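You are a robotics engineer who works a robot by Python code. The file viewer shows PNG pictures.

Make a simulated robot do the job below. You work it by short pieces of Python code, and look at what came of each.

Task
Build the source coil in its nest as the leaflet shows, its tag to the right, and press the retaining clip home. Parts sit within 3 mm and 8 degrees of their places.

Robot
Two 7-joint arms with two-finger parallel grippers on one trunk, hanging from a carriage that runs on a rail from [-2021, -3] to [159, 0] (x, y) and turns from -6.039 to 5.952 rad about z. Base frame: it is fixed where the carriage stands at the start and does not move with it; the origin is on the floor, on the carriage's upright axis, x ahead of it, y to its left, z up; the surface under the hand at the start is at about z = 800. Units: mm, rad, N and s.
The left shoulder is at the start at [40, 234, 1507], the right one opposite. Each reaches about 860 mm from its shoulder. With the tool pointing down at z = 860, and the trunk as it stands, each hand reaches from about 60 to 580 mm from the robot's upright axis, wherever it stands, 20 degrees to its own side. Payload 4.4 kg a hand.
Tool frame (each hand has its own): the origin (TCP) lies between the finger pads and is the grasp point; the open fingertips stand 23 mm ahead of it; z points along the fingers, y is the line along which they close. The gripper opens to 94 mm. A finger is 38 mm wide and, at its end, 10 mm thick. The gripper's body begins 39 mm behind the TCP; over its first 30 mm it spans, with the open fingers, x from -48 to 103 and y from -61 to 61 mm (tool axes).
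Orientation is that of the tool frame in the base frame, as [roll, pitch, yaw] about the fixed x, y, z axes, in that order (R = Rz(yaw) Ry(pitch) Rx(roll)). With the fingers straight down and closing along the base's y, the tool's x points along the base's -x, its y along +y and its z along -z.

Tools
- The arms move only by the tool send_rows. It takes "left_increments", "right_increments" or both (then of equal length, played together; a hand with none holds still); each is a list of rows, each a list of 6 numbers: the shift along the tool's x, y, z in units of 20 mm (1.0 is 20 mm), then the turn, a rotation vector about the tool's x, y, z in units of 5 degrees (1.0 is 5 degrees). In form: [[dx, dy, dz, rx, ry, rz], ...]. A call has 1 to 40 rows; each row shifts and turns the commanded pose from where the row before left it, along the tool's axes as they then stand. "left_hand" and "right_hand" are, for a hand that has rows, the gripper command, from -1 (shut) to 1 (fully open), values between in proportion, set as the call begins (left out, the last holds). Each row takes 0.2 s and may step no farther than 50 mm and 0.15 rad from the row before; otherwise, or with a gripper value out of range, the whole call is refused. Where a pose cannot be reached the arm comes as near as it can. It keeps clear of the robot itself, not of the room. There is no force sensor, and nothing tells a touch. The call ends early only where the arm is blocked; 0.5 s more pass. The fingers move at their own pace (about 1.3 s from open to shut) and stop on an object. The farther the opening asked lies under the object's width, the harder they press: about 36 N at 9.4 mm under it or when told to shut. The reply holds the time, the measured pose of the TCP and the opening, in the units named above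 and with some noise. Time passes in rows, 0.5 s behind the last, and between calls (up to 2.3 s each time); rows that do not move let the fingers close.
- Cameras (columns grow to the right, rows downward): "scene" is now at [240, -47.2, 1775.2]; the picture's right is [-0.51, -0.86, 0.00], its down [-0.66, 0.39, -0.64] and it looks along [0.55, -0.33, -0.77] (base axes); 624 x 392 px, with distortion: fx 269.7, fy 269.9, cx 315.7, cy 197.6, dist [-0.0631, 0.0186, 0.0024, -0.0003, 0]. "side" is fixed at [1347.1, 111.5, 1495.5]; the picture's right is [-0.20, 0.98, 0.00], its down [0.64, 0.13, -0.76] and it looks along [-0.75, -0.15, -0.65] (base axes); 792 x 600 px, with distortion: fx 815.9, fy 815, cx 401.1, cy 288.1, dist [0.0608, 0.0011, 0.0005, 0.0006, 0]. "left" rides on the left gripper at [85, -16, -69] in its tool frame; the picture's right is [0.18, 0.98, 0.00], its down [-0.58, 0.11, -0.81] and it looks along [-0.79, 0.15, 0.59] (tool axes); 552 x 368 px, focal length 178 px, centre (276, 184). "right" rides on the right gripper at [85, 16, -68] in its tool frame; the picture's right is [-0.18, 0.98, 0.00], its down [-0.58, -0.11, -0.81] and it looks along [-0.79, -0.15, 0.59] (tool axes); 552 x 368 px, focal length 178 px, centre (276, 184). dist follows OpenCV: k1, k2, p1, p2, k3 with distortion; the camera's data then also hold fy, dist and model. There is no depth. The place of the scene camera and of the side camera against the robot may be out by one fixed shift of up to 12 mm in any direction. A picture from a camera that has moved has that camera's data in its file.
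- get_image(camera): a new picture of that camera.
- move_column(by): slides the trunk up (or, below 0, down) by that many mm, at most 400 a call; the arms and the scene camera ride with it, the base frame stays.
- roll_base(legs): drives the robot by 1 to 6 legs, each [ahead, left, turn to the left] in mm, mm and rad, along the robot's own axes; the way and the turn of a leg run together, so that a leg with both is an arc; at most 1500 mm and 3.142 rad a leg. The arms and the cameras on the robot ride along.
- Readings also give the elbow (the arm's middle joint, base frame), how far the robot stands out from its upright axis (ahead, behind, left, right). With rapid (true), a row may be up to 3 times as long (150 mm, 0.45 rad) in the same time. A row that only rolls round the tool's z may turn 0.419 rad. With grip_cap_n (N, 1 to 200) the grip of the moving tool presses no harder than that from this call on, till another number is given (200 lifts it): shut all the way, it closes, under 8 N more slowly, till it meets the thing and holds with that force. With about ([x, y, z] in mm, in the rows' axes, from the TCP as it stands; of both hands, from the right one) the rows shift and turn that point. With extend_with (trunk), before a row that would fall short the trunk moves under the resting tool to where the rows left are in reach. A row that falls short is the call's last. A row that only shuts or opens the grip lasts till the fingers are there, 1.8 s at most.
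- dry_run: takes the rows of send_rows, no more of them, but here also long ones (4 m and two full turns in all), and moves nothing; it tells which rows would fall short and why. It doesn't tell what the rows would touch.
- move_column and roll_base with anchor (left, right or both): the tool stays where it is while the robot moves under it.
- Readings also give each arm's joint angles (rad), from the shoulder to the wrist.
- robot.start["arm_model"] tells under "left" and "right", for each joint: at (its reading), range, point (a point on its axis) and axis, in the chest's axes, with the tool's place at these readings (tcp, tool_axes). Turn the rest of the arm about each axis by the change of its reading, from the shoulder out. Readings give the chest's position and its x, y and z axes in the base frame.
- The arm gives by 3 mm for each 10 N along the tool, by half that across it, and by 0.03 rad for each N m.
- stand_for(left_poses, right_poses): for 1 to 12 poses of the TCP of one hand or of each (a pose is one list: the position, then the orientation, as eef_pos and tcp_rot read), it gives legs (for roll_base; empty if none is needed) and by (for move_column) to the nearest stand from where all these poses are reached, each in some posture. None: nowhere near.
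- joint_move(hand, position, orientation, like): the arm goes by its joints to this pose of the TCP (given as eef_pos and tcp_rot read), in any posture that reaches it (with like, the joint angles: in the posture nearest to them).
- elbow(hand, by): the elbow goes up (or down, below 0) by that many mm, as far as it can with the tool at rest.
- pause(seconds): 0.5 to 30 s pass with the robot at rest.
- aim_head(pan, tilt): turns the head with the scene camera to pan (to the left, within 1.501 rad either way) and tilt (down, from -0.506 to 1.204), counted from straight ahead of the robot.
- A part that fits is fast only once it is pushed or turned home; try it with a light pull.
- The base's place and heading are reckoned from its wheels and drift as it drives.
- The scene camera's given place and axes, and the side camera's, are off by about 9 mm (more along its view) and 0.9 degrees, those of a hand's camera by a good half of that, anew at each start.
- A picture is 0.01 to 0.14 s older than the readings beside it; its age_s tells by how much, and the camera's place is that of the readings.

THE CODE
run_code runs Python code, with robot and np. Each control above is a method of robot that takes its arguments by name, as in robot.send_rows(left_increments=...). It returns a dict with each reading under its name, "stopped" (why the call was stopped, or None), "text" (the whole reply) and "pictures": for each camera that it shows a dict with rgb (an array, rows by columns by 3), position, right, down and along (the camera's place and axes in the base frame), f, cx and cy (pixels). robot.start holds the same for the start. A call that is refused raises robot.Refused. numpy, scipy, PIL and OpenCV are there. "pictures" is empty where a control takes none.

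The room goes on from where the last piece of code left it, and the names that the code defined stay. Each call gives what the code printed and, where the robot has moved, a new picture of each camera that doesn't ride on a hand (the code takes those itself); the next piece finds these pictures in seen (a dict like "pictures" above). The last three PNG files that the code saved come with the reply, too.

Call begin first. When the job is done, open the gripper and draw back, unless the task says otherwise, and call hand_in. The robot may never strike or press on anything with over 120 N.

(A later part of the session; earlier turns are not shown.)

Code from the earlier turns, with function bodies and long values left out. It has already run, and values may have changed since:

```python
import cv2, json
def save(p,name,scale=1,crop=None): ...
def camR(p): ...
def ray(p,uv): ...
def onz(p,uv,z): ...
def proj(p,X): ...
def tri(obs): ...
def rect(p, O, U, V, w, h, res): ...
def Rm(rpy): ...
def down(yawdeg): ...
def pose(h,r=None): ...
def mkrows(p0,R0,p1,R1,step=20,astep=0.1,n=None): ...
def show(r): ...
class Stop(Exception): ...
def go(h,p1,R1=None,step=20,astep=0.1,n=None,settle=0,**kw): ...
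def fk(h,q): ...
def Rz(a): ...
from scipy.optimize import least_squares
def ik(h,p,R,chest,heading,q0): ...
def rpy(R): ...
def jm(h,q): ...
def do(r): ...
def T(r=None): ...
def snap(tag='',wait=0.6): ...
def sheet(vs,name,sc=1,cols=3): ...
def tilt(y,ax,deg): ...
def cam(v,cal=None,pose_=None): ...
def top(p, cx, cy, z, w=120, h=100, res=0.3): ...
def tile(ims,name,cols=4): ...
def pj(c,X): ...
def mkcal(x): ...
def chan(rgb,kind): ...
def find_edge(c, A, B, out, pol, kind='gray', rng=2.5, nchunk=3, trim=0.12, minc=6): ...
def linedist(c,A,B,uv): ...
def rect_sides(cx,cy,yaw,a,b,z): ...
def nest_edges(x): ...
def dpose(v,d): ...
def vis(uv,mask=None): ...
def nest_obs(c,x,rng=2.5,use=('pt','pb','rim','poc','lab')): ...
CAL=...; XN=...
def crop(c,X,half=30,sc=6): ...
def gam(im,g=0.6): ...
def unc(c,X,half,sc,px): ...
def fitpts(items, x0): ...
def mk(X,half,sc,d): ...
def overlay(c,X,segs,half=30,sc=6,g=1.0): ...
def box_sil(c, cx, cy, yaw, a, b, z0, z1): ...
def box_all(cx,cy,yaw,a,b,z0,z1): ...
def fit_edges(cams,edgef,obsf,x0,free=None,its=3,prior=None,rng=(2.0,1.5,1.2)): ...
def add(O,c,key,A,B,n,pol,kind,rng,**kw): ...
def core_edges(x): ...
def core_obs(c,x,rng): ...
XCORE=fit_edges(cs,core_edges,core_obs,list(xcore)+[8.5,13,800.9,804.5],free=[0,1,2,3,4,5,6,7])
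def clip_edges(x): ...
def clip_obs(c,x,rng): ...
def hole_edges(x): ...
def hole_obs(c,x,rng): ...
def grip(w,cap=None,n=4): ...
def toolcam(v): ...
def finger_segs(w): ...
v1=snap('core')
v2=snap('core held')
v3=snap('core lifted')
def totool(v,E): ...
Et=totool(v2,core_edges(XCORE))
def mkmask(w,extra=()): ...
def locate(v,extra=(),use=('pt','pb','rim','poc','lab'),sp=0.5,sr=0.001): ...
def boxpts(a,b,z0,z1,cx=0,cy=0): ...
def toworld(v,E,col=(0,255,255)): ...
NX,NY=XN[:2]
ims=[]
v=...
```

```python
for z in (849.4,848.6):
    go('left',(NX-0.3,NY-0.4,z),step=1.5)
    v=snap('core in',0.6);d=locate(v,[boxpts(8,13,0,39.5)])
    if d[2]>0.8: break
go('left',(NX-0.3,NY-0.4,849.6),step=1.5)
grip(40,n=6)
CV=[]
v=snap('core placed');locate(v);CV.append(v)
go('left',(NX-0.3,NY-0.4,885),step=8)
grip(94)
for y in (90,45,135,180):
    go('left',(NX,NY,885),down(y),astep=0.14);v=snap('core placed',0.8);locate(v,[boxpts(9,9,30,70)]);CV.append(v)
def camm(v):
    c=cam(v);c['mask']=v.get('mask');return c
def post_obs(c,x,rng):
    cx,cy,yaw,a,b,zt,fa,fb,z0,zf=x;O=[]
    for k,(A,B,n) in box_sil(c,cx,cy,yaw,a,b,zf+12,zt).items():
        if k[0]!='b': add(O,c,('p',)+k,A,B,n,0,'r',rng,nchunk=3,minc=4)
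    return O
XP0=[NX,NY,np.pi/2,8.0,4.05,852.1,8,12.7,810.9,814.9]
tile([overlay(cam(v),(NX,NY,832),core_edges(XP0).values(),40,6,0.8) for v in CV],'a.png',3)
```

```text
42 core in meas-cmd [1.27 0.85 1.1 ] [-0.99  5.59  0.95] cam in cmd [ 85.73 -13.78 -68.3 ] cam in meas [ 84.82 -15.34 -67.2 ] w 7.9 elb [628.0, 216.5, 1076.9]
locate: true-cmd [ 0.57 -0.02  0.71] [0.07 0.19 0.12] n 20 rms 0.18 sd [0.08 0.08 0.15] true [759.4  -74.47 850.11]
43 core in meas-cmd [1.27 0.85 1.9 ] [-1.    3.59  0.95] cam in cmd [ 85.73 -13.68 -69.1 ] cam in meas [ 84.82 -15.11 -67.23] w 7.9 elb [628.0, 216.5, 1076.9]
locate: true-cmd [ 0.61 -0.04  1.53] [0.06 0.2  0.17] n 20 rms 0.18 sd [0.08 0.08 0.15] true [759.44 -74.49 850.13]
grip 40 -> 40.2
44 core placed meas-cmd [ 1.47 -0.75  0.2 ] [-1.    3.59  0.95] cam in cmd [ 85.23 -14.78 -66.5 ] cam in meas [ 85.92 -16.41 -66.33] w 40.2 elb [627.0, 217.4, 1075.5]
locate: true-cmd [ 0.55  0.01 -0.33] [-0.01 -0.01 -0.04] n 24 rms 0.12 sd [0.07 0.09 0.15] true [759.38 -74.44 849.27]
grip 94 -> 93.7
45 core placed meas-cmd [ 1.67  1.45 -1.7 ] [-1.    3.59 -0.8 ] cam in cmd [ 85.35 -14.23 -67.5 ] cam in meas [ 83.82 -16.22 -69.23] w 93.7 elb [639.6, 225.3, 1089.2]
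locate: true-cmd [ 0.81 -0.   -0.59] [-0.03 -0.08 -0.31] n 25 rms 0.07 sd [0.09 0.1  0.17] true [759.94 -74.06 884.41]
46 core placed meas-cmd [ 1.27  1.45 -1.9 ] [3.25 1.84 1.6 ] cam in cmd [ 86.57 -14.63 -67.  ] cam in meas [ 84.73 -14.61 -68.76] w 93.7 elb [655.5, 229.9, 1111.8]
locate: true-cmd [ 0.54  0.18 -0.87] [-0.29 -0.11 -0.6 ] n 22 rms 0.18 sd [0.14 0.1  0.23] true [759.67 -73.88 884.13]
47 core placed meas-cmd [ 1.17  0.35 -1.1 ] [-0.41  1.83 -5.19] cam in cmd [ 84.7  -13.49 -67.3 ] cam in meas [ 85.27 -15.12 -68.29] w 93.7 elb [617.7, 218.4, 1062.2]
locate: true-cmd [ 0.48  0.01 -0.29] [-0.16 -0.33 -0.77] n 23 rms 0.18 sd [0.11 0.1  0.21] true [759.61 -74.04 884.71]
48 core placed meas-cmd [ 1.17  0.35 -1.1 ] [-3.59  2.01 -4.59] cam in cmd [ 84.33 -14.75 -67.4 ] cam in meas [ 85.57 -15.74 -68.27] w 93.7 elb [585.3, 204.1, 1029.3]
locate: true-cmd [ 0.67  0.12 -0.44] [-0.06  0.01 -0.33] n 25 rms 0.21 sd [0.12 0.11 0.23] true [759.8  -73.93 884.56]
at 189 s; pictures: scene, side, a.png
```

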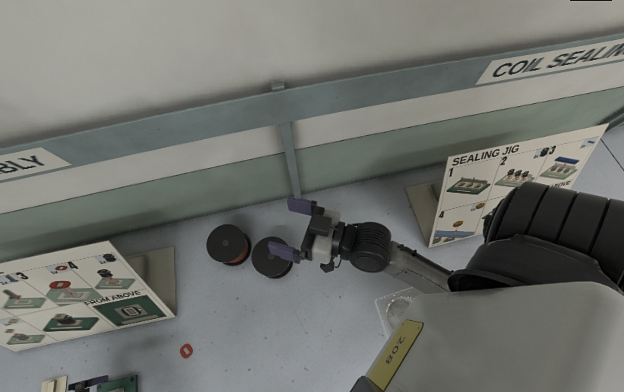

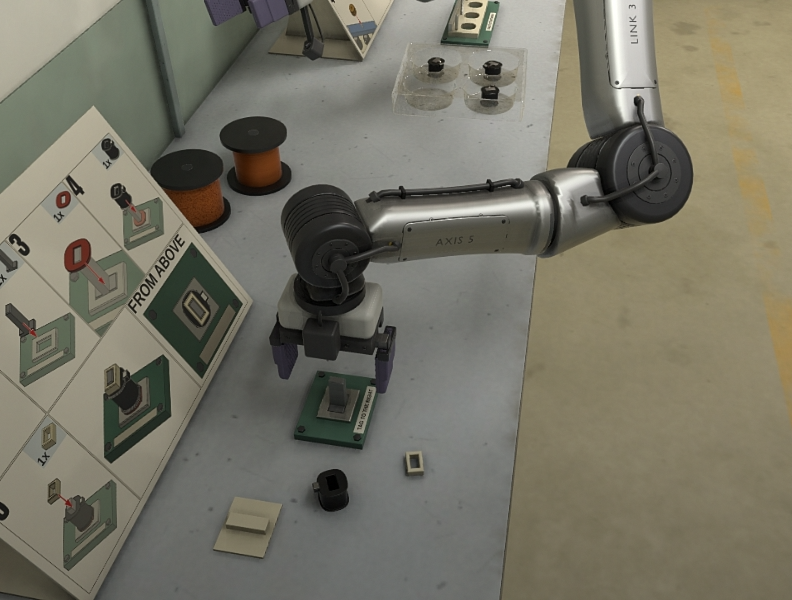

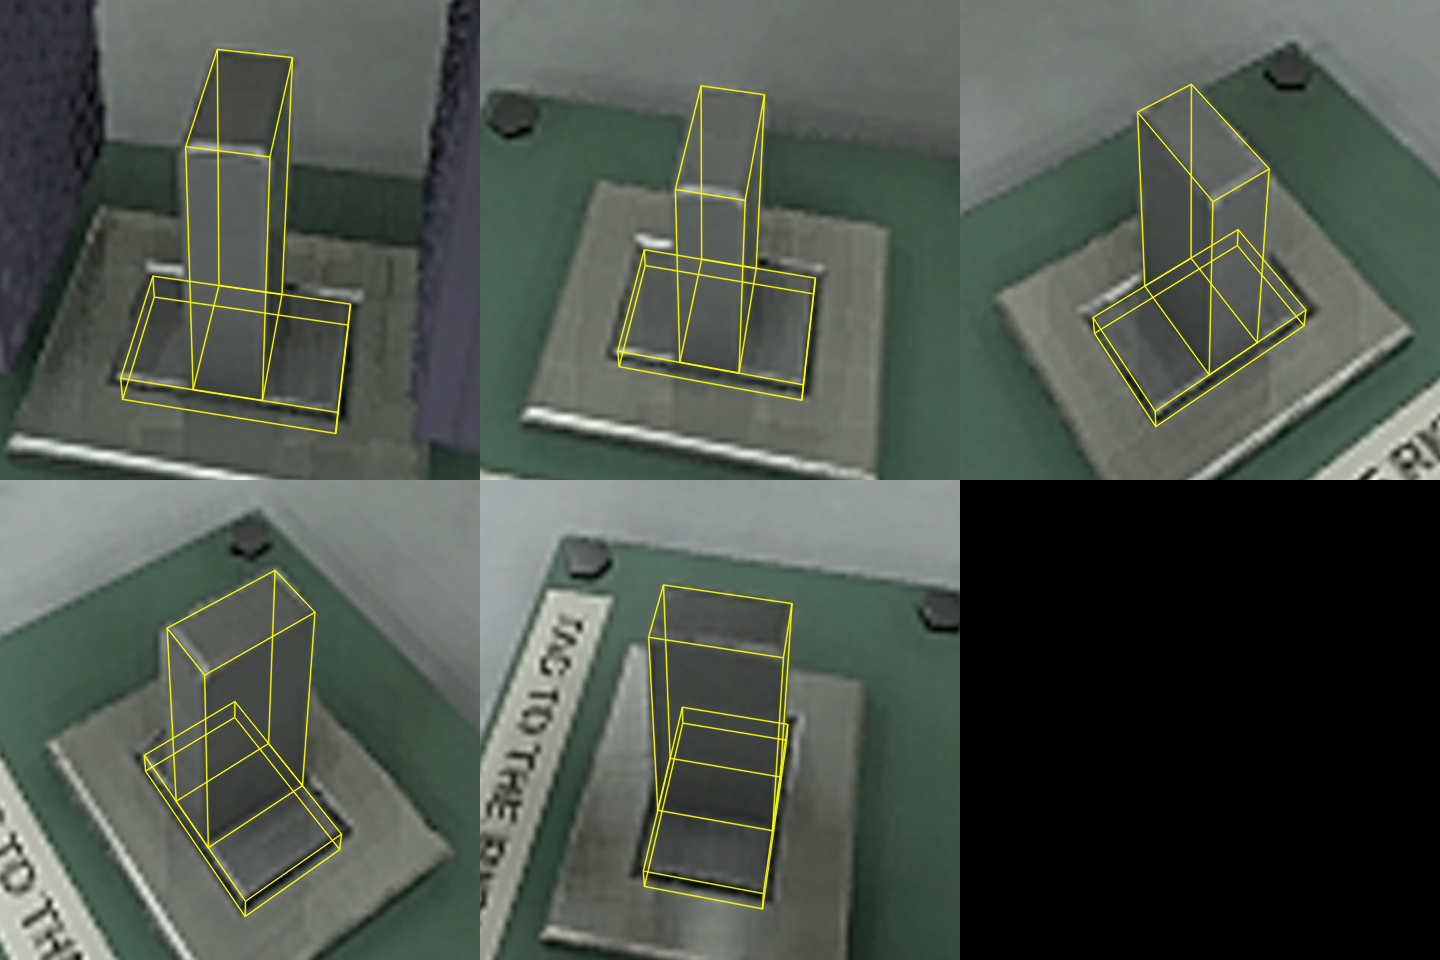

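```python
XP=fit_edges([camm(v) for v in CV],core_edges,post_obs,XP0,free=[0,1,2,3,4,5],prior=[1,1,0.03,0.3,0.3,0.4])
WV=[]
go('left',(NX,NY,895),step=10)
go('left',(584,-137,885),down(150),step=18)
for y,z in ((150,860),(105,855),(60,860)):
    go('left',(584,-137,z),down(y),step=12,astep=0.14);v=snap('washer',0.8);v['mask']=mkmask(v['w']);WV.append(v)
def wash_edges(x):
    cx,cy,yaw,ha,hb,zt,h=x
    E={('t',k):s_ for k,s_ in enumerate(rect_sides(cx,cy,yaw,ha,hb,zt))}
    E.update({('b',k):s_ for k,s_ in enumerate(rect_sides(cx,cy,yaw,ha,hb,zt-h))});return E
def wash_obs(c,x,rng):
    E=wash_edges(x);O=[]
    for k in range(4):
        A,B,n=E['t',k];facing=(c['position']-A)@n>0
        key=('t',k) if facing else ('b',k)
        add(O,c,key,*E[key],-1,'g',rng,nchunk=2,trim=0.18)
    return O
XW=fit_edges([camm(v) for v in WV],wash_edges,wash_obs,[584.5,-137.7,np.radians(119),9,5,802.9,2],prior=[3,3,0.2,1,1,0.5,1],rng=(3,2,1.2))
tile([overlay(cam(v),(XW[0],XW[1],802),wash_edges(XW).values(),35,7,0.8) for v in WV]+[top(cam(v),XW[0],XW[1],XW[5],49,49,0.1) for v in WV],'a.png',3)
```

```text
fit [759.32 -73.72   1.55   8.3    4.21 852.11   8.    12.7  810.9  814.9 ] yaw 88.59 n 18 rms 0.18 sd [0.14 0.64 0.02 0.34 0.12 0.45]
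49 washer meas-cmd [0.9 0.7 0.3] [ 0.88 -1.66  1.01] cam in cmd [ 84.22 -15.72 -67.8 ] cam in meas [ 84.6  -16.58 -67.61] w 93.7 elb [540.1, 185.8, 997.3]
50 washer meas-cmd [-0.2  1.  -0.4] [-0.03 -3.73  3.41] cam in cmd [ 86.5  -16.06 -67.6 ] cam in meas [ 85.47 -15.59 -68.14] w 93.7 elb [587.9, 190.2, 1028.8]
51 washer meas-cmd [ 0.4 -0.6  0.3] [ 0.07 -1.88  0.8 ] cam in cmd [ 86.57 -16.26 -67.3 ] cam in meas [ 86.97 -16.73 -66.94] w 93.7 elb [623.4, 184.3, 1059.8]
fit [ 584.61 -139.97    2.07    8.74    4.82  802.63    1.87] yaw 118.32 n 31 rms 0.23 sd [0.1  0.12 0.02 0.19 0.13 0.34 0.59]
at 199 s; pictures: scene, side, a.png
```

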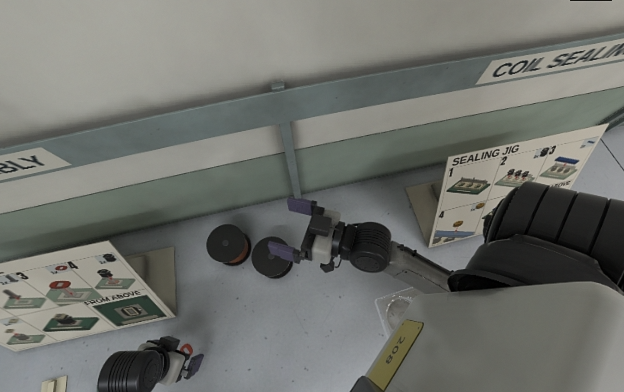

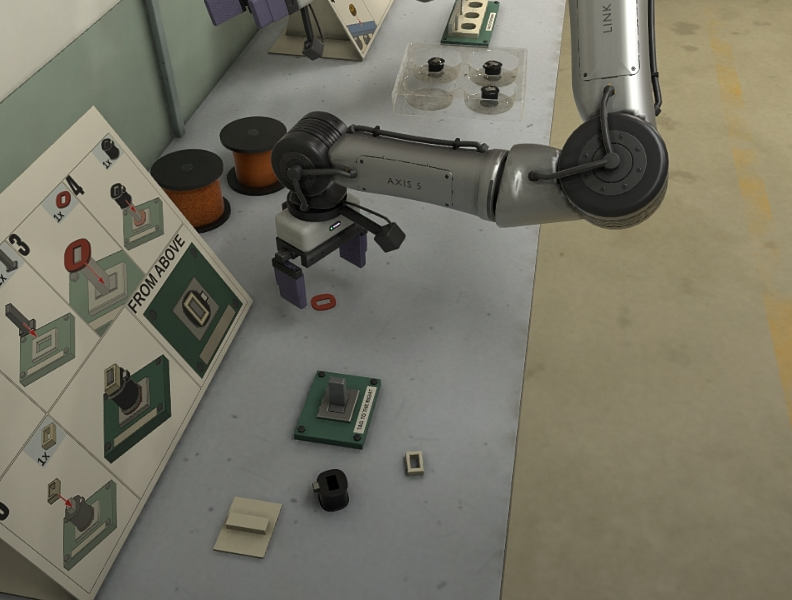

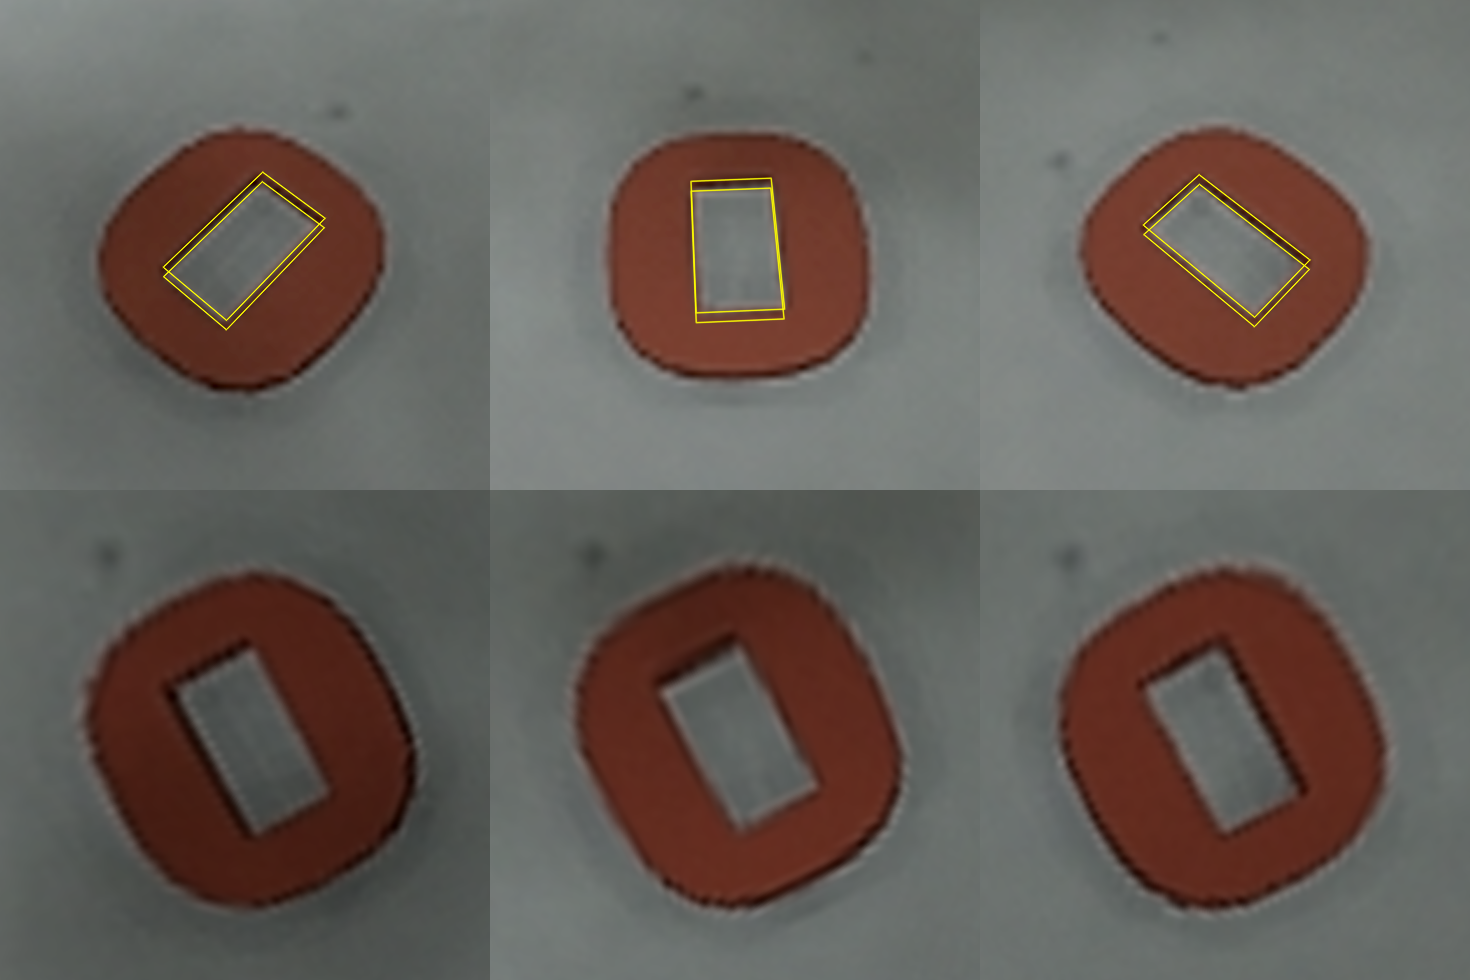

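```python
for v in CV[1:]: v['mask']=mkmask(v['w'])
XP=fit_edges([camm(v) for v in CV],core_edges,post_obs,XP0,free=[0,1,2,3,4,5],prior=[1,1,0.03,0.3,0.3,0.4])
def redc(v):
    r=chan(v['p']['rgb'],'red');g=chan(v['p']['rgb'],'r')+5
    w=np.clip((r/g-0.2)/0.25,0,1);w[:, :200]=0;w[:,350:]=0;w[200:]=0
    yy,xx=np.mgrid[:368,:552];return np.array([(w*xx).sum(),(w*yy).sum()])/w.sum(),w.sum()
yw=np.degrees(XW[2])
grip(50)
go('left',(XW[0],XW[1],832),down(yw),step=8)
for z in (828,826,825,824.4,823.8,823.2):
    go('left',(XW[0],XW[1],z),step=1.5);v=snap('washer down',0.6)
    cc,a=redc(v);print('   z',z,cc,a,'pred',pj(cam(v),[XW[0],XW[1],802])[0],'resid',cc-pj(cam(v),[XW[0],XW[1],802])[0])
tile([overlay(cam(v),(XW[0],XW[1],802),wash_edges(XW).values(),55,7,0.8)],'a.png',1)
```

```text
fit [759.3  -73.89   1.57   8.33   4.41 851.9    8.    12.7  810.9  814.9 ] yaw 89.82 n 60 rms 0.31 sd [0.05 0.09 0.01 0.08 0.07 0.12]
grip 50 -> 49.7
52 washer down meas-cmd [-0.01  0.57 -0.3 ] [ 1.16 -0.05 -3.06] cam in cmd [ 86.37 -14.46 -67.8 ] cam in meas [ 85.89 -14.95 -68.02] w 49.7 elb [567.8, 186.1, 1014.3]
   z 828 [274.12 141.68] 1104.4517 pred [273.29 144.39] resid [ 0.83 -2.72]
53 washer down meas-cmd [-0.11  0.77  0.  ] [-0.6  -1.   -1.06] cam in cmd [ 85.37 -13.87 -67.2 ] cam in meas [ 84.56 -14.19 -67.29] w 49.7 elb [565.4, 183.9, 1012.8]
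   z 826 [273.95 142.84] 1107.9448 pred [273.27 146.34] resid [ 0.68 -3.5 ]
54 washer down meas-cmd [ 0.99  0.57 -0.1 ] [-0.6  -1.   -1.06] cam in cmd [ 86.08 -15.19 -69.3 ] cam in meas [ 85.96 -16.39 -69.5 ] w 49.7 elb [565.4, 183.9, 1012.8]
   z 825 [273.98 143.91] 1115.5096 pred [273.26 147.33] resid [ 0.72 -3.42]
55 washer down meas-cmd [ 1.19 -0.13 -0.6 ] [-0.6  -1.   -1.06] cam in cmd [ 85.48 -14.49 -67.5 ] cam in meas [ 86.07 -15.53 -68.2 ] w 49.7 elb [565.4, 183.9, 1012.8]
   z 824.4 [273.97 144.96] 1118.6532 pred [273.26 147.93] resid [ 0.71 -2.97]
56 washer down meas-cmd [ 1.29 -0.13  0.  ] [-0.6  -1.   -1.06] cam in cmd [ 85.43 -14.4  -68.1 ] cam in meas [ 86.07 -15.53 -68.2 ] w 49.7 elb [565.4, 183.9, 1012.8]
   z 823.8 [273.95 144.87] 1119.0146 pred [273.25 148.53] resid [ 0.7  -3.66]
57 washer down meas-cmd [-0.41 -0.13  0.3 ] [-0.6  -1.   -1.06] cam in cmd [ 86.22 -15.45 -67.7 ] cam in meas [ 86.06 -15.09 -67.5 ] w 49.7 elb [565.4, 183.9, 1012.8]
   z 823.2 [273.98 145.98] 1126.6237 pred [273.25 149.14] resid [ 0.73 -3.16]
at 211 s; pictures: scene, side, a.png
```

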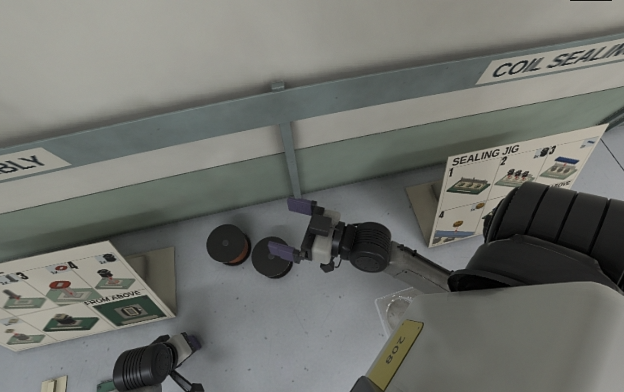

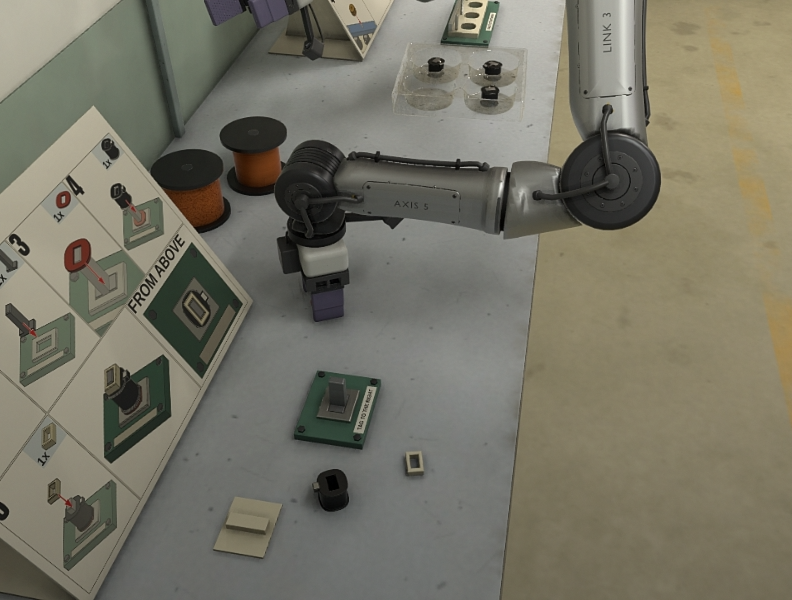

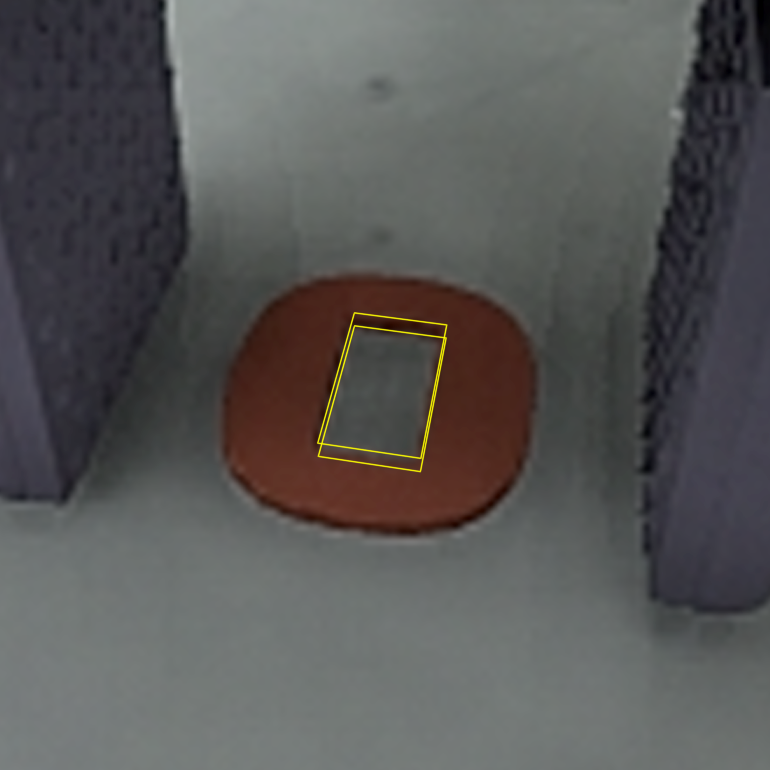

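```python
for z in (822.6,822.0,821.4,820.8):
    go('left',(XW[0],XW[1],z),step=1.5);v=snap('washer down',0.6)
    cc,a=redc(v);res=cc-pj(cam(v),[XW[0],XW[1],802])[0];print('   z',z,cc,a,'resid',res)
    if res[1]<-4.6: break
tile([overlay(cam(v),(XW[0],XW[1],802),wash_edges(XW).values(),55,7,0.8)],'a.png',1)
```

```text
58 washer down meas-cmd [-0.31 -0.13  1.  ] [-0.6  -1.   -1.06] cam in cmd [ 86.18 -15.36 -68.4 ] cam in meas [ 86.06 -15.09 -67.5 ] w 49.7 elb [565.4, 183.9, 1012.8]
   z 822.6 [273.92 145.92] 1128.506 resid [ 0.67 -3.83]
59 washer down meas-cmd [ 0.99 -0.03  0.6 ] [-0.6  -1.   -1.06] cam in cmd [ 85.99 -15.24 -68.4 ] cam in meas [ 86.4  -16.15 -67.9 ] w 49.7 elb [569.6, 183.7, 1012.0]
   z 822.0 [273.69 146.32] 1137.1134 resid [ 0.45 -4.03]
60 washer down meas-cmd [ 0.99 -0.03  1.2 ] [-0.6  -1.   -1.06] cam in cmd [ 85.99 -15.24 -69.  ] cam in meas [ 86.4  -16.15 -67.9 ] w 49.7 elb [569.6, 183.7, 1012.0]
   z 821.4 [273.7  146.33] 1137.1248 resid [ 0.47 -4.64]
at 213 s; pictures: scene, side, a.png
```

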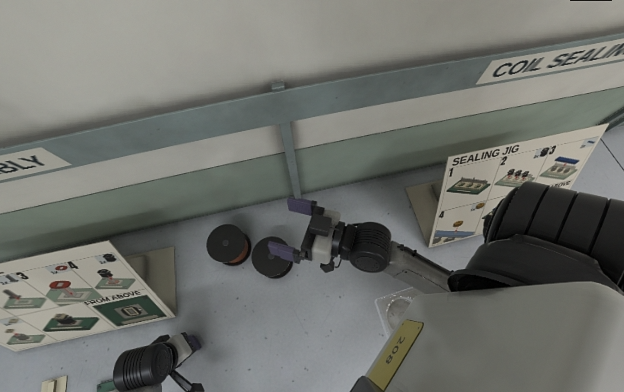

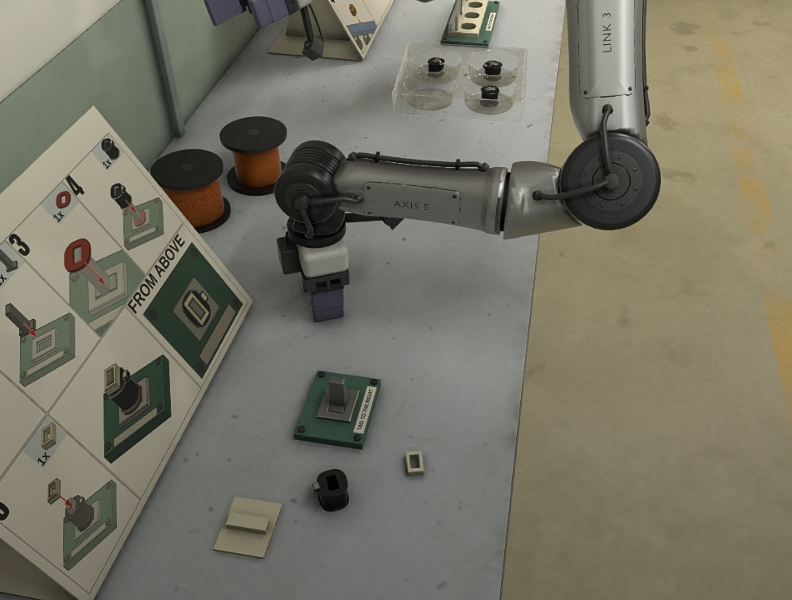

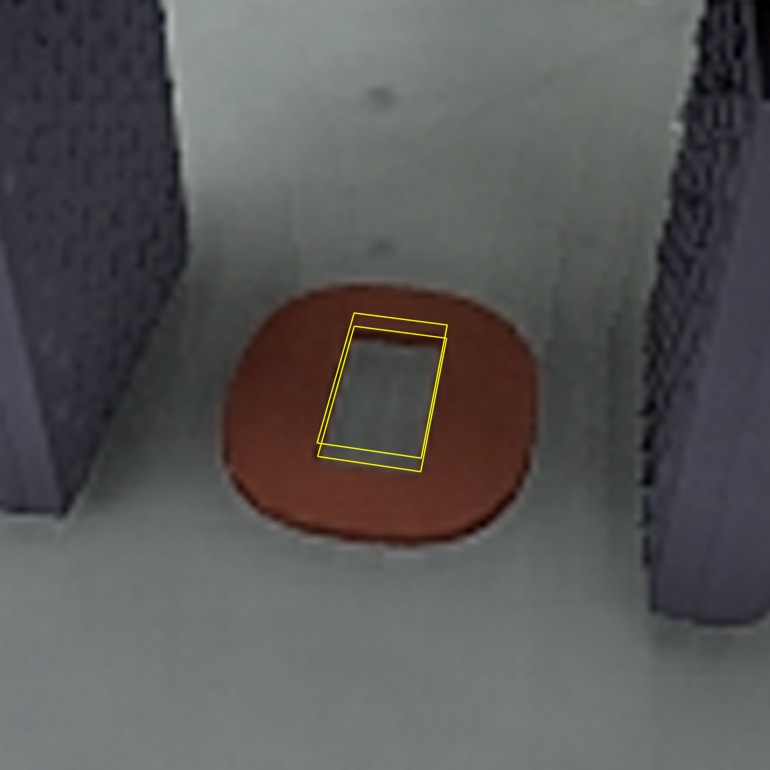

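```python
go('left',(XW[0],XW[1],820.6),step=1.5);v=snap('washer down',0.6);print(redc(v))
go('left',(XW[0],XW[1],822.3),step=1.5);v0=snap('washer down',0.6);print(redc(v0))
grip(34,cap=12,n=5)
grip(0,cap=12,n=8)
v1=snap('washer held');print(redc(v1))
go('left',(XW[0],XW[1],826),step=1.5)
go('left',(XW[0],XW[1],845),step=5)
v2=snap('washer lifted');print(redc(v2))
tile([gam(crop(toolcam(v),(0,0,22),40,6),0.8) for v in (v0,v1,v2)],'a.png',3)
```

```text
61 washer down meas-cmd [ 0.99 -0.03  2.  ] [-0.6  -1.   -1.06] cam in cmd [ 85.99 -15.24 -69.8 ] cam in meas [ 86.4  -16.15 -67.9 ] w 49.7 elb [569.6, 183.7, 1012.0]
(array([273.69, 146.34]), np.float32(1138.314))
62 washer down meas-cmd [ 0.99 -0.03  0.3 ] [-0.6  -1.   -1.06] cam in cmd [ 85.99 -15.24 -68.1 ] cam in meas [ 86.4  -16.15 -67.9 ] w 49.7 elb [569.6, 183.7, 1012.0]
(array([273.69, 146.34]), np.float32(1138.1135))
grip 34 -> 33.7
grip 0 -> 29.7
63 washer held meas-cmd [0.99 0.07 0.3 ] [-0.6  -1.   -1.06] cam in cmd [ 86.08 -15.19 -68.1 ] cam in meas [ 86.4  -16.15 -67.9 ] w 29.7 elb [567.9, 188.3, 1009.8]
(array([273.59, 146.36]), np.float32(1119.8109))
64 washer lifted meas-cmd [ 0.99 -0.43  0.5 ] [-0.6  -1.   -1.06] cam in cmd [ 85.58 -14.89 -67.4 ] cam in meas [ 86.34 -15.62 -67.  ] w 29.7 elb [569.5, 189.9, 1018.5]
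(array([273.39, 146.01]), np.float32(1108.8112))
at 223 s; pictures: scene, side, a.png
```

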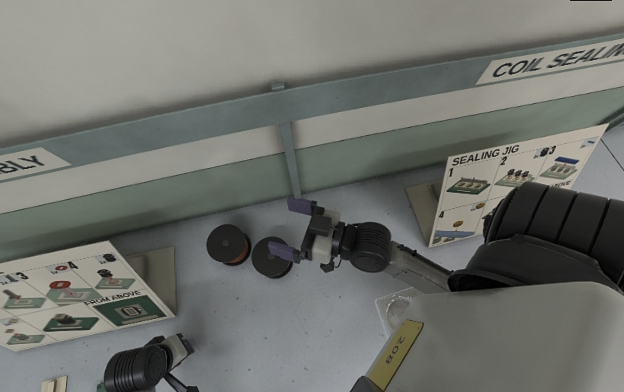

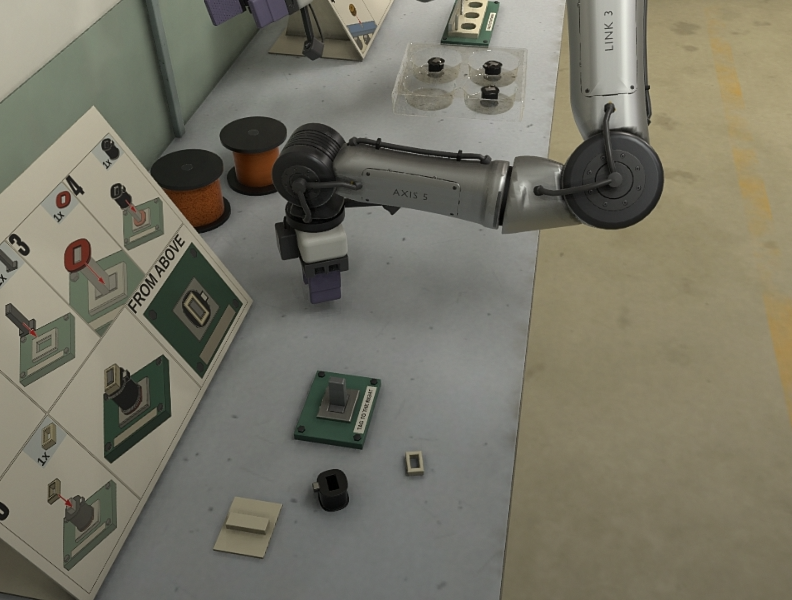

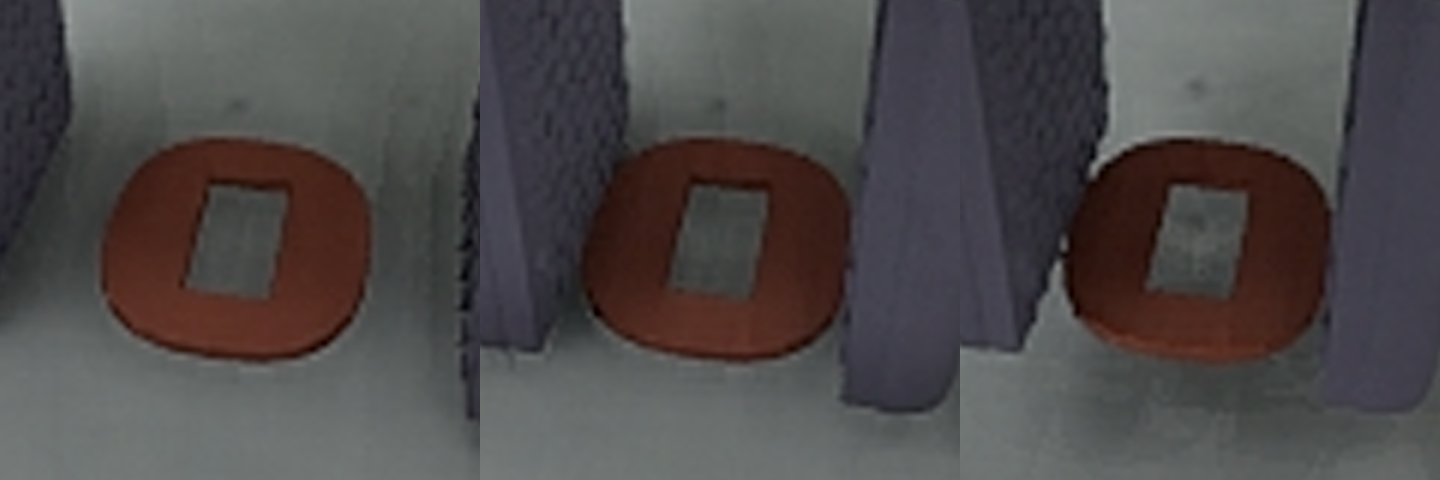

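```python
NS=32
def se(a,b,n,t): return np.array([a*np.sign(np.cos(t))*abs(np.cos(t))**(2/n),b*np.sign(np.sin(t))*abs(np.sin(t))**(2/n),0])
def sering(cx,cy,yaw,a,b,n,z):
    ts=np.linspace(0,2*np.pi,NS+1)+np.pi/NS
    P_=[]
    for t in ts:
        r=(abs(np.cos(t)/a)**n+abs(np.sin(t)/b)**n)**(-1/n);P_.append(np.array([cx,cy,z])+Rz(yaw)@np.array([r*np.cos(t),r*np.sin(t),0]))
    out=[]
    for i in range(NS):
        d=P_[i+1]-P_[i];nn=np.array([d[1],-d[0],0]);out.append((P_[i],P_[i+1],nn/np.linalg.norm(nn)))
    return out
def wash2_edges(x):
    cx,cy,yaw,ha,hb,zt,h,a,b,n=x
    E=wash_edges(x[:7])
    for k,s_ in enumerate(sering(cx,cy,yaw,a,b,n,zt)):E['ot',k]=s_
    for k,s_ in enumerate(sering(cx,cy,yaw,a,b,n,zt-h)):E['ob',k]=s_
    return E
def wash2_obs(c,x,rng,kind='g'):
    E=wash2_edges(x);O=wash_obs(c,x[:7],rng)
    for k in range(NS):
        A,B,n=E['ot',k];key=('ob',k) if (c['position']-A)@n>0 else ('ot',k)
        add(O,c,key,*E[key],1,kind,rng,nchunk=1,trim=0.05,minc=4)
    return O
XW2=fit_edges([camm(v) for v in WV],wash2_edges,wash2_obs,list(XW)+[16.3,15,2.8],prior=[3,3,0.2,1,1,0.5,1,2,2,1])
# hand frame with z up: virtual pose at origin, yaw 0
H0=(np.zeros(3),down(0))
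def handcam(v,mask=None):
    c=cam(v,CAL,H0);c['mask']=mask if mask is not None else mkmask(v['w']);return c
for v in (v0,v1,v2):
    x0=XW2.copy();x0[[0,1,2,5]]=[0.5,0,0,-20]
    xh=fit_edges([handcam(v)],wash2_edges,wash2_obs,x0,free=[0,1,2,5],rng=(3,2,1.2))
    x0[5]=-20.2
    xh2=fit_edges([handcam(v)],wash2_edges,wash2_obs,x0,free=[0,1,2],rng=(3,2,1.2))
tile([overlay(handcam(v2),(0,0,-21),wash2_edges(x).values(),35,10,0.8) for x in (xh,xh2)],'a.png',2)
```

```text
fit [ 584.59 -139.99    2.07    8.67    4.77  802.44    1.59   15.87   14.89    2.72] yaw 118.49 n 130 rms 0.27 sd [0.04 0.06 0.01 0.13 0.09 0.16 0.3  0.11 0.08 0.06]
fit [  0.65  -0.14   0.01   8.67   4.77 -20.26   1.59  15.87  14.89   2.72] yaw 0.32 n 40 rms 0.09 sd [0.18 0.05 0.01 0.21]
fit [  0.7   -0.14   0.01   8.67   4.77 -20.2    1.59  15.87  14.89   2.72] yaw 0.32 n 40 rms 0.09 sd [0.05 0.04 0.01]
fit [  0.49  -0.01   0.01   8.67   4.77 -20.34   1.59  15.87  14.89   2.72] yaw 0.62 n 24 rms 0.08 sd [0.26 0.08 0.02 0.3 ]
fit [  0.61   0.01   0.01   8.67   4.77 -20.2    1.59  15.87  14.89   2.72] yaw 0.62 n 24 rms 0.09 sd [0.05 0.07 0.02]
fit [  0.79   0.01   0.     8.67   4.77 -20.11   1.59  15.87  14.89   2.72] yaw 0.06 n 23 rms 0.14 sd [0.31 0.09 0.02 0.35]
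fit [  0.71  -0.     0.     8.67   4.77 -20.2    1.59  15.87  14.89   2.72] yaw 0.07 n 23 rms 0.14 sd [0.06 0.08 0.02]
at 223 s; pictures: a.png
```

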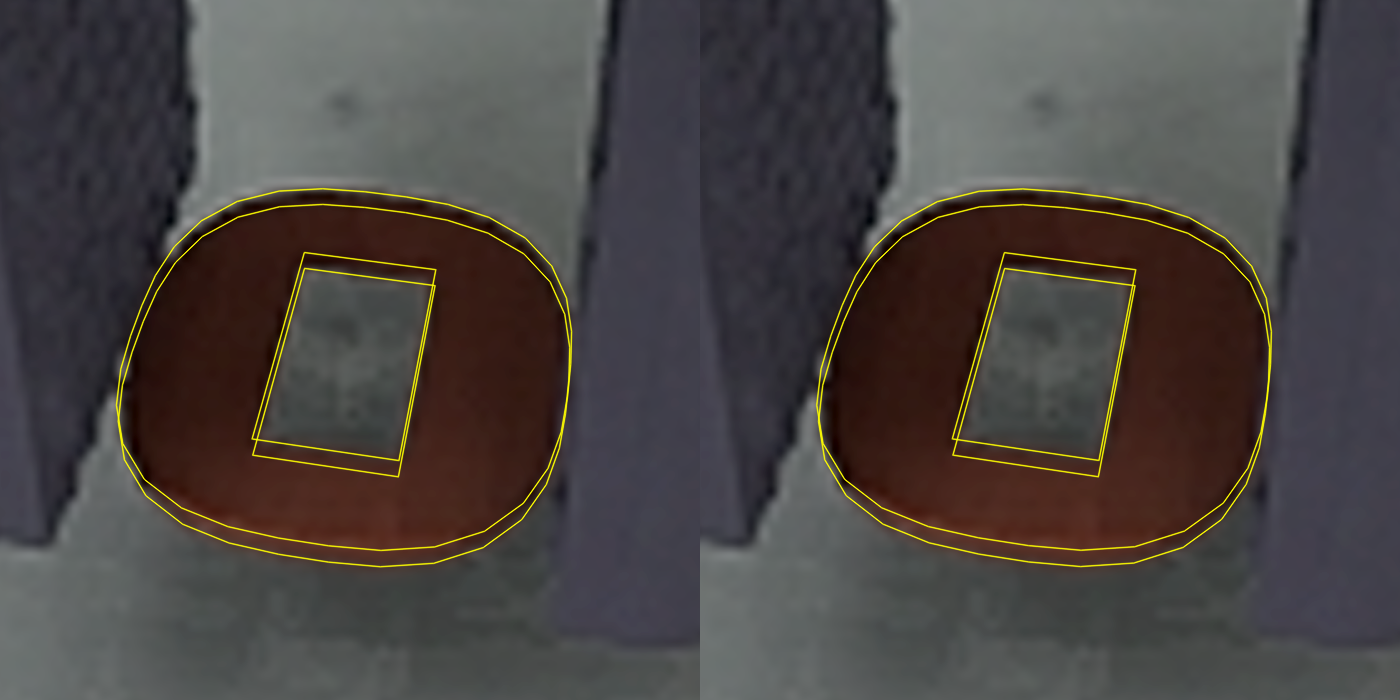

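```python
XWH=xh2.copy();XWH[2]=0.003
PX,PY=XP[:2];XP[3:5]=8,4
def hand2world(v,E,col=(0,255,255)):
    p,R=v.get('true') or v['cmd'];M=R@H0[1].T
    return [(M@s_[0]+p,M@s_[1]+p,None,col) for s_ in E.values()]
def part_world(v,xh):
    p,R=v['true'];M=R@H0[1].T
    c_=M@np.array([xh[0],xh[1],xh[5]])+p;ax=M@Rz(xh[2])@np.array([1,0,0.])
    return c_,np.degrees(np.arctan2(ax[1],ax[0]))
WX=[boxpts(17,16,19,23),boxpts(9,5,20,62)]
go('left',(XW[0],XW[1],892),step=8)
go('left',(PX-0.5,PY-0.7,892),down(89.7),step=10,astep=0.08)
go('left',(PX-0.5,PY-0.7,877),step=4)
v=snap('washer over',1.0);locate(v,WX)
xh=fit_edges([handcam(v)],wash2_edges,wash2_obs,XWH,free=[0,1,2],rng=(1.5,1.2))
print(part_world(v,XWH),PX,PY)
postE={k:s_ for k,s_ in core_edges(XP).items() if k[0]=='p'}
tile([overlay(cam(v),(PX,PY,850),list(postE.values())+hand2world(v,wash_edges(XWH[:7])),40,9,0.7),gam(crop(cam(v),(PX,PY,850),40,9),0.7)],'a.png',2)
```

```text
65 washer over meas-cmd [ 0.8  -1.01 -0.4 ] [ 0.02  2.59 -2.56] cam in cmd [ 86.62 -12.96 -68.  ] cam in meas [ 87.59 -14.16 -68.36] w 29.7 elb [650.1, 230.2, 1096.1]
locate: true-cmd [0.61 0.   0.3 ] [ 0.01 -0.17 -0.7 ] n 20 rms 0.11 sd [0.09 0.1  0.19] true [759.41 -74.59 877.3 ]
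fit [  0.81  -0.08  -0.01   8.67   4.77 -20.2    1.59  15.87  14.89   2.72] yaw -0.46 n 21 rms 0.32 sd [0.08 0.1  0.03]
(array([759.43, -73.88, 857.1 ]), np.float64(89.83175055110988)) 759.3032571836768 -73.88980763045419
at 231 s; pictures: scene, side, a.png
```

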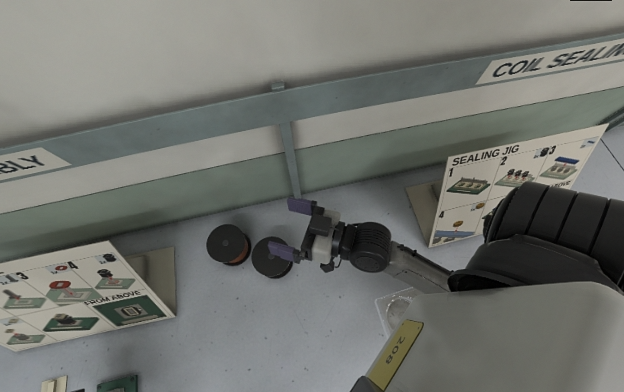

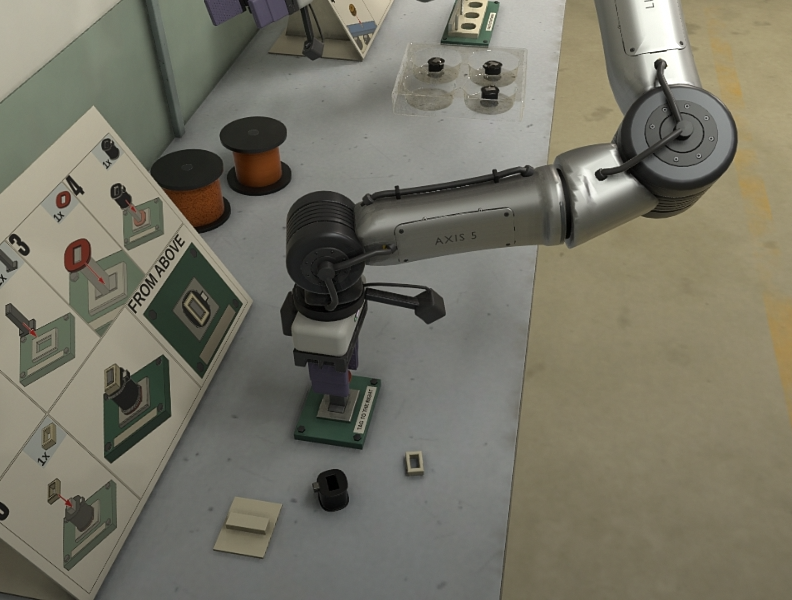

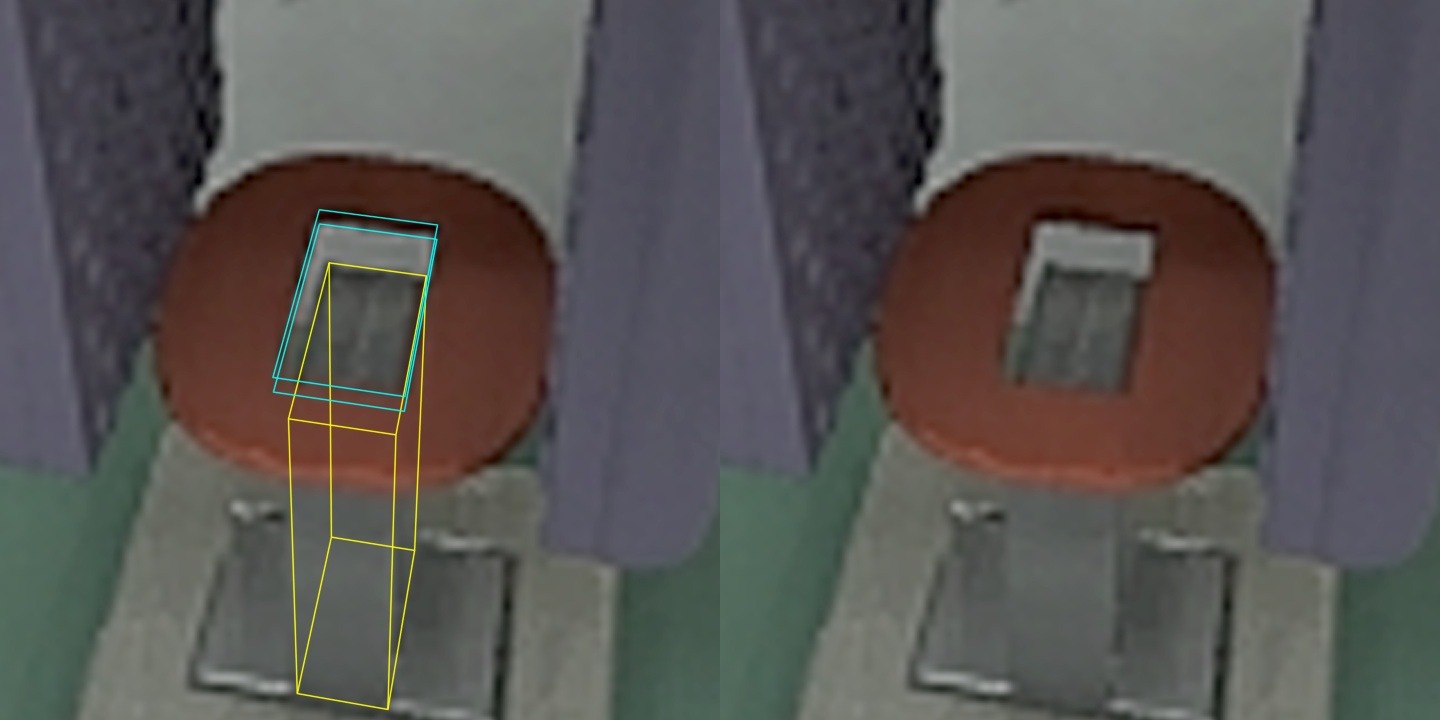

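```python
ims=[]
def washchk(v):
    x0=XWH.copy()
    def ob(c,x,rng):
        return [o for o in wash2_obs(c,x,rng,'g') if o[0][0] in('ot','ob')]
    return redc(v)
for z in (875,873.5,872,870):
    go('left',(PX-0.6,PY-0.7,z),step=1.0)
    v=snap('washer on',0.6);d=locate(v,WX);print('   ',part_world(v,XWH),redc(v))
    ims.append(overlay(cam(v),(PX,PY,850),hand2world(v,{k:s_ for k,s_ in wash2_edges(XWH).items() if k[0]=='ot'}),32,8,0.7))
    if d[2]>1.1 or abs(redc(v)[0][1]-146.1)>1.0: print('halt');break
tile(ims,'a.png',2)
```

```text
66 washer on meas-cmd [ 1.2  -0.41 -1.1 ] [ 0.02  2.59 -2.56] cam in cmd [ 84.92 -14.05 -67.8 ] cam in meas [ 85.28 -15.64 -68.86] w 29.7 elb [644.8, 223.4, 1098.5]
locate: true-cmd [0.73 0.02 0.27] [ 0.02 -0.17 -0.68] n 20 rms 0.11 sd [0.09 0.1  0.18] true [759.43 -74.57 875.27]
    (array([759.44, -73.86, 855.07]), np.float64(89.83312070764254)) (array([273.59, 145.91]), np.float32(1129.9146))
67 washer on meas-cmd [ 2.1  -0.41  1.1 ] [ 0.02  2.59 -2.56] cam in cmd [ 85.82 -13.55 -68.  ] cam in meas [ 86.18 -16.05 -66.86] w 29.7 elb [643.4, 224.6, 1096.1]
locate: true-cmd [0.9  0.1  0.37] [ 0.05 -0.3  -0.94] n 20 rms 0.13 sd [0.09 0.1  0.19] true [759.6  -74.49 873.87]
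    (array([759.62, -73.78, 853.67]), np.float64(89.81802873967773)) (array([273.57, 145.94]), np.float32(1128.8787))
68 washer on meas-cmd [ 1.   -0.21  0.4 ] [ 0.02  2.59 -2.56] cam in cmd [ 86.22 -13.85 -67.2 ] cam in meas [ 86.39 -15.25 -66.76] w 29.7 elb [642.7, 226.1, 1096.0]
locate: true-cmd [ 0.9   0.07 -0.34] [ 0.03 -0.28 -0.66] n 20 rms 0.14 sd [0.09 0.1  0.18] true [759.6  -74.52 871.66]
    (array([759.61, -73.81, 851.46]), np.float64(89.83394916629042)) (array([273.6 , 145.81]), np.float32(1117.7334))
69 washer on meas-cmd [ 1.5   0.09 -1.2 ] [ 0.02  2.59 -2.56] cam in cmd [ 87.02 -14.26 -67.5 ] cam in meas [ 86.88 -16.16 -68.66] w 29.7 elb [645.8, 224.5, 1095.7]
locate: true-cmd [ 0.9   0.07 -0.3 ] [-0.01 -0.19 -0.91] n 19 rms 0.16 sd [0.1  0.1  0.18] true [759.6  -74.52 869.7 ]
    (array([759.61, -73.81, 849.5 ]), np.float64(89.81990734474365)) (array([273.66, 145.43]), np.float32(1086.3323))
at 237 s; pictures: scene, side, a.png
```

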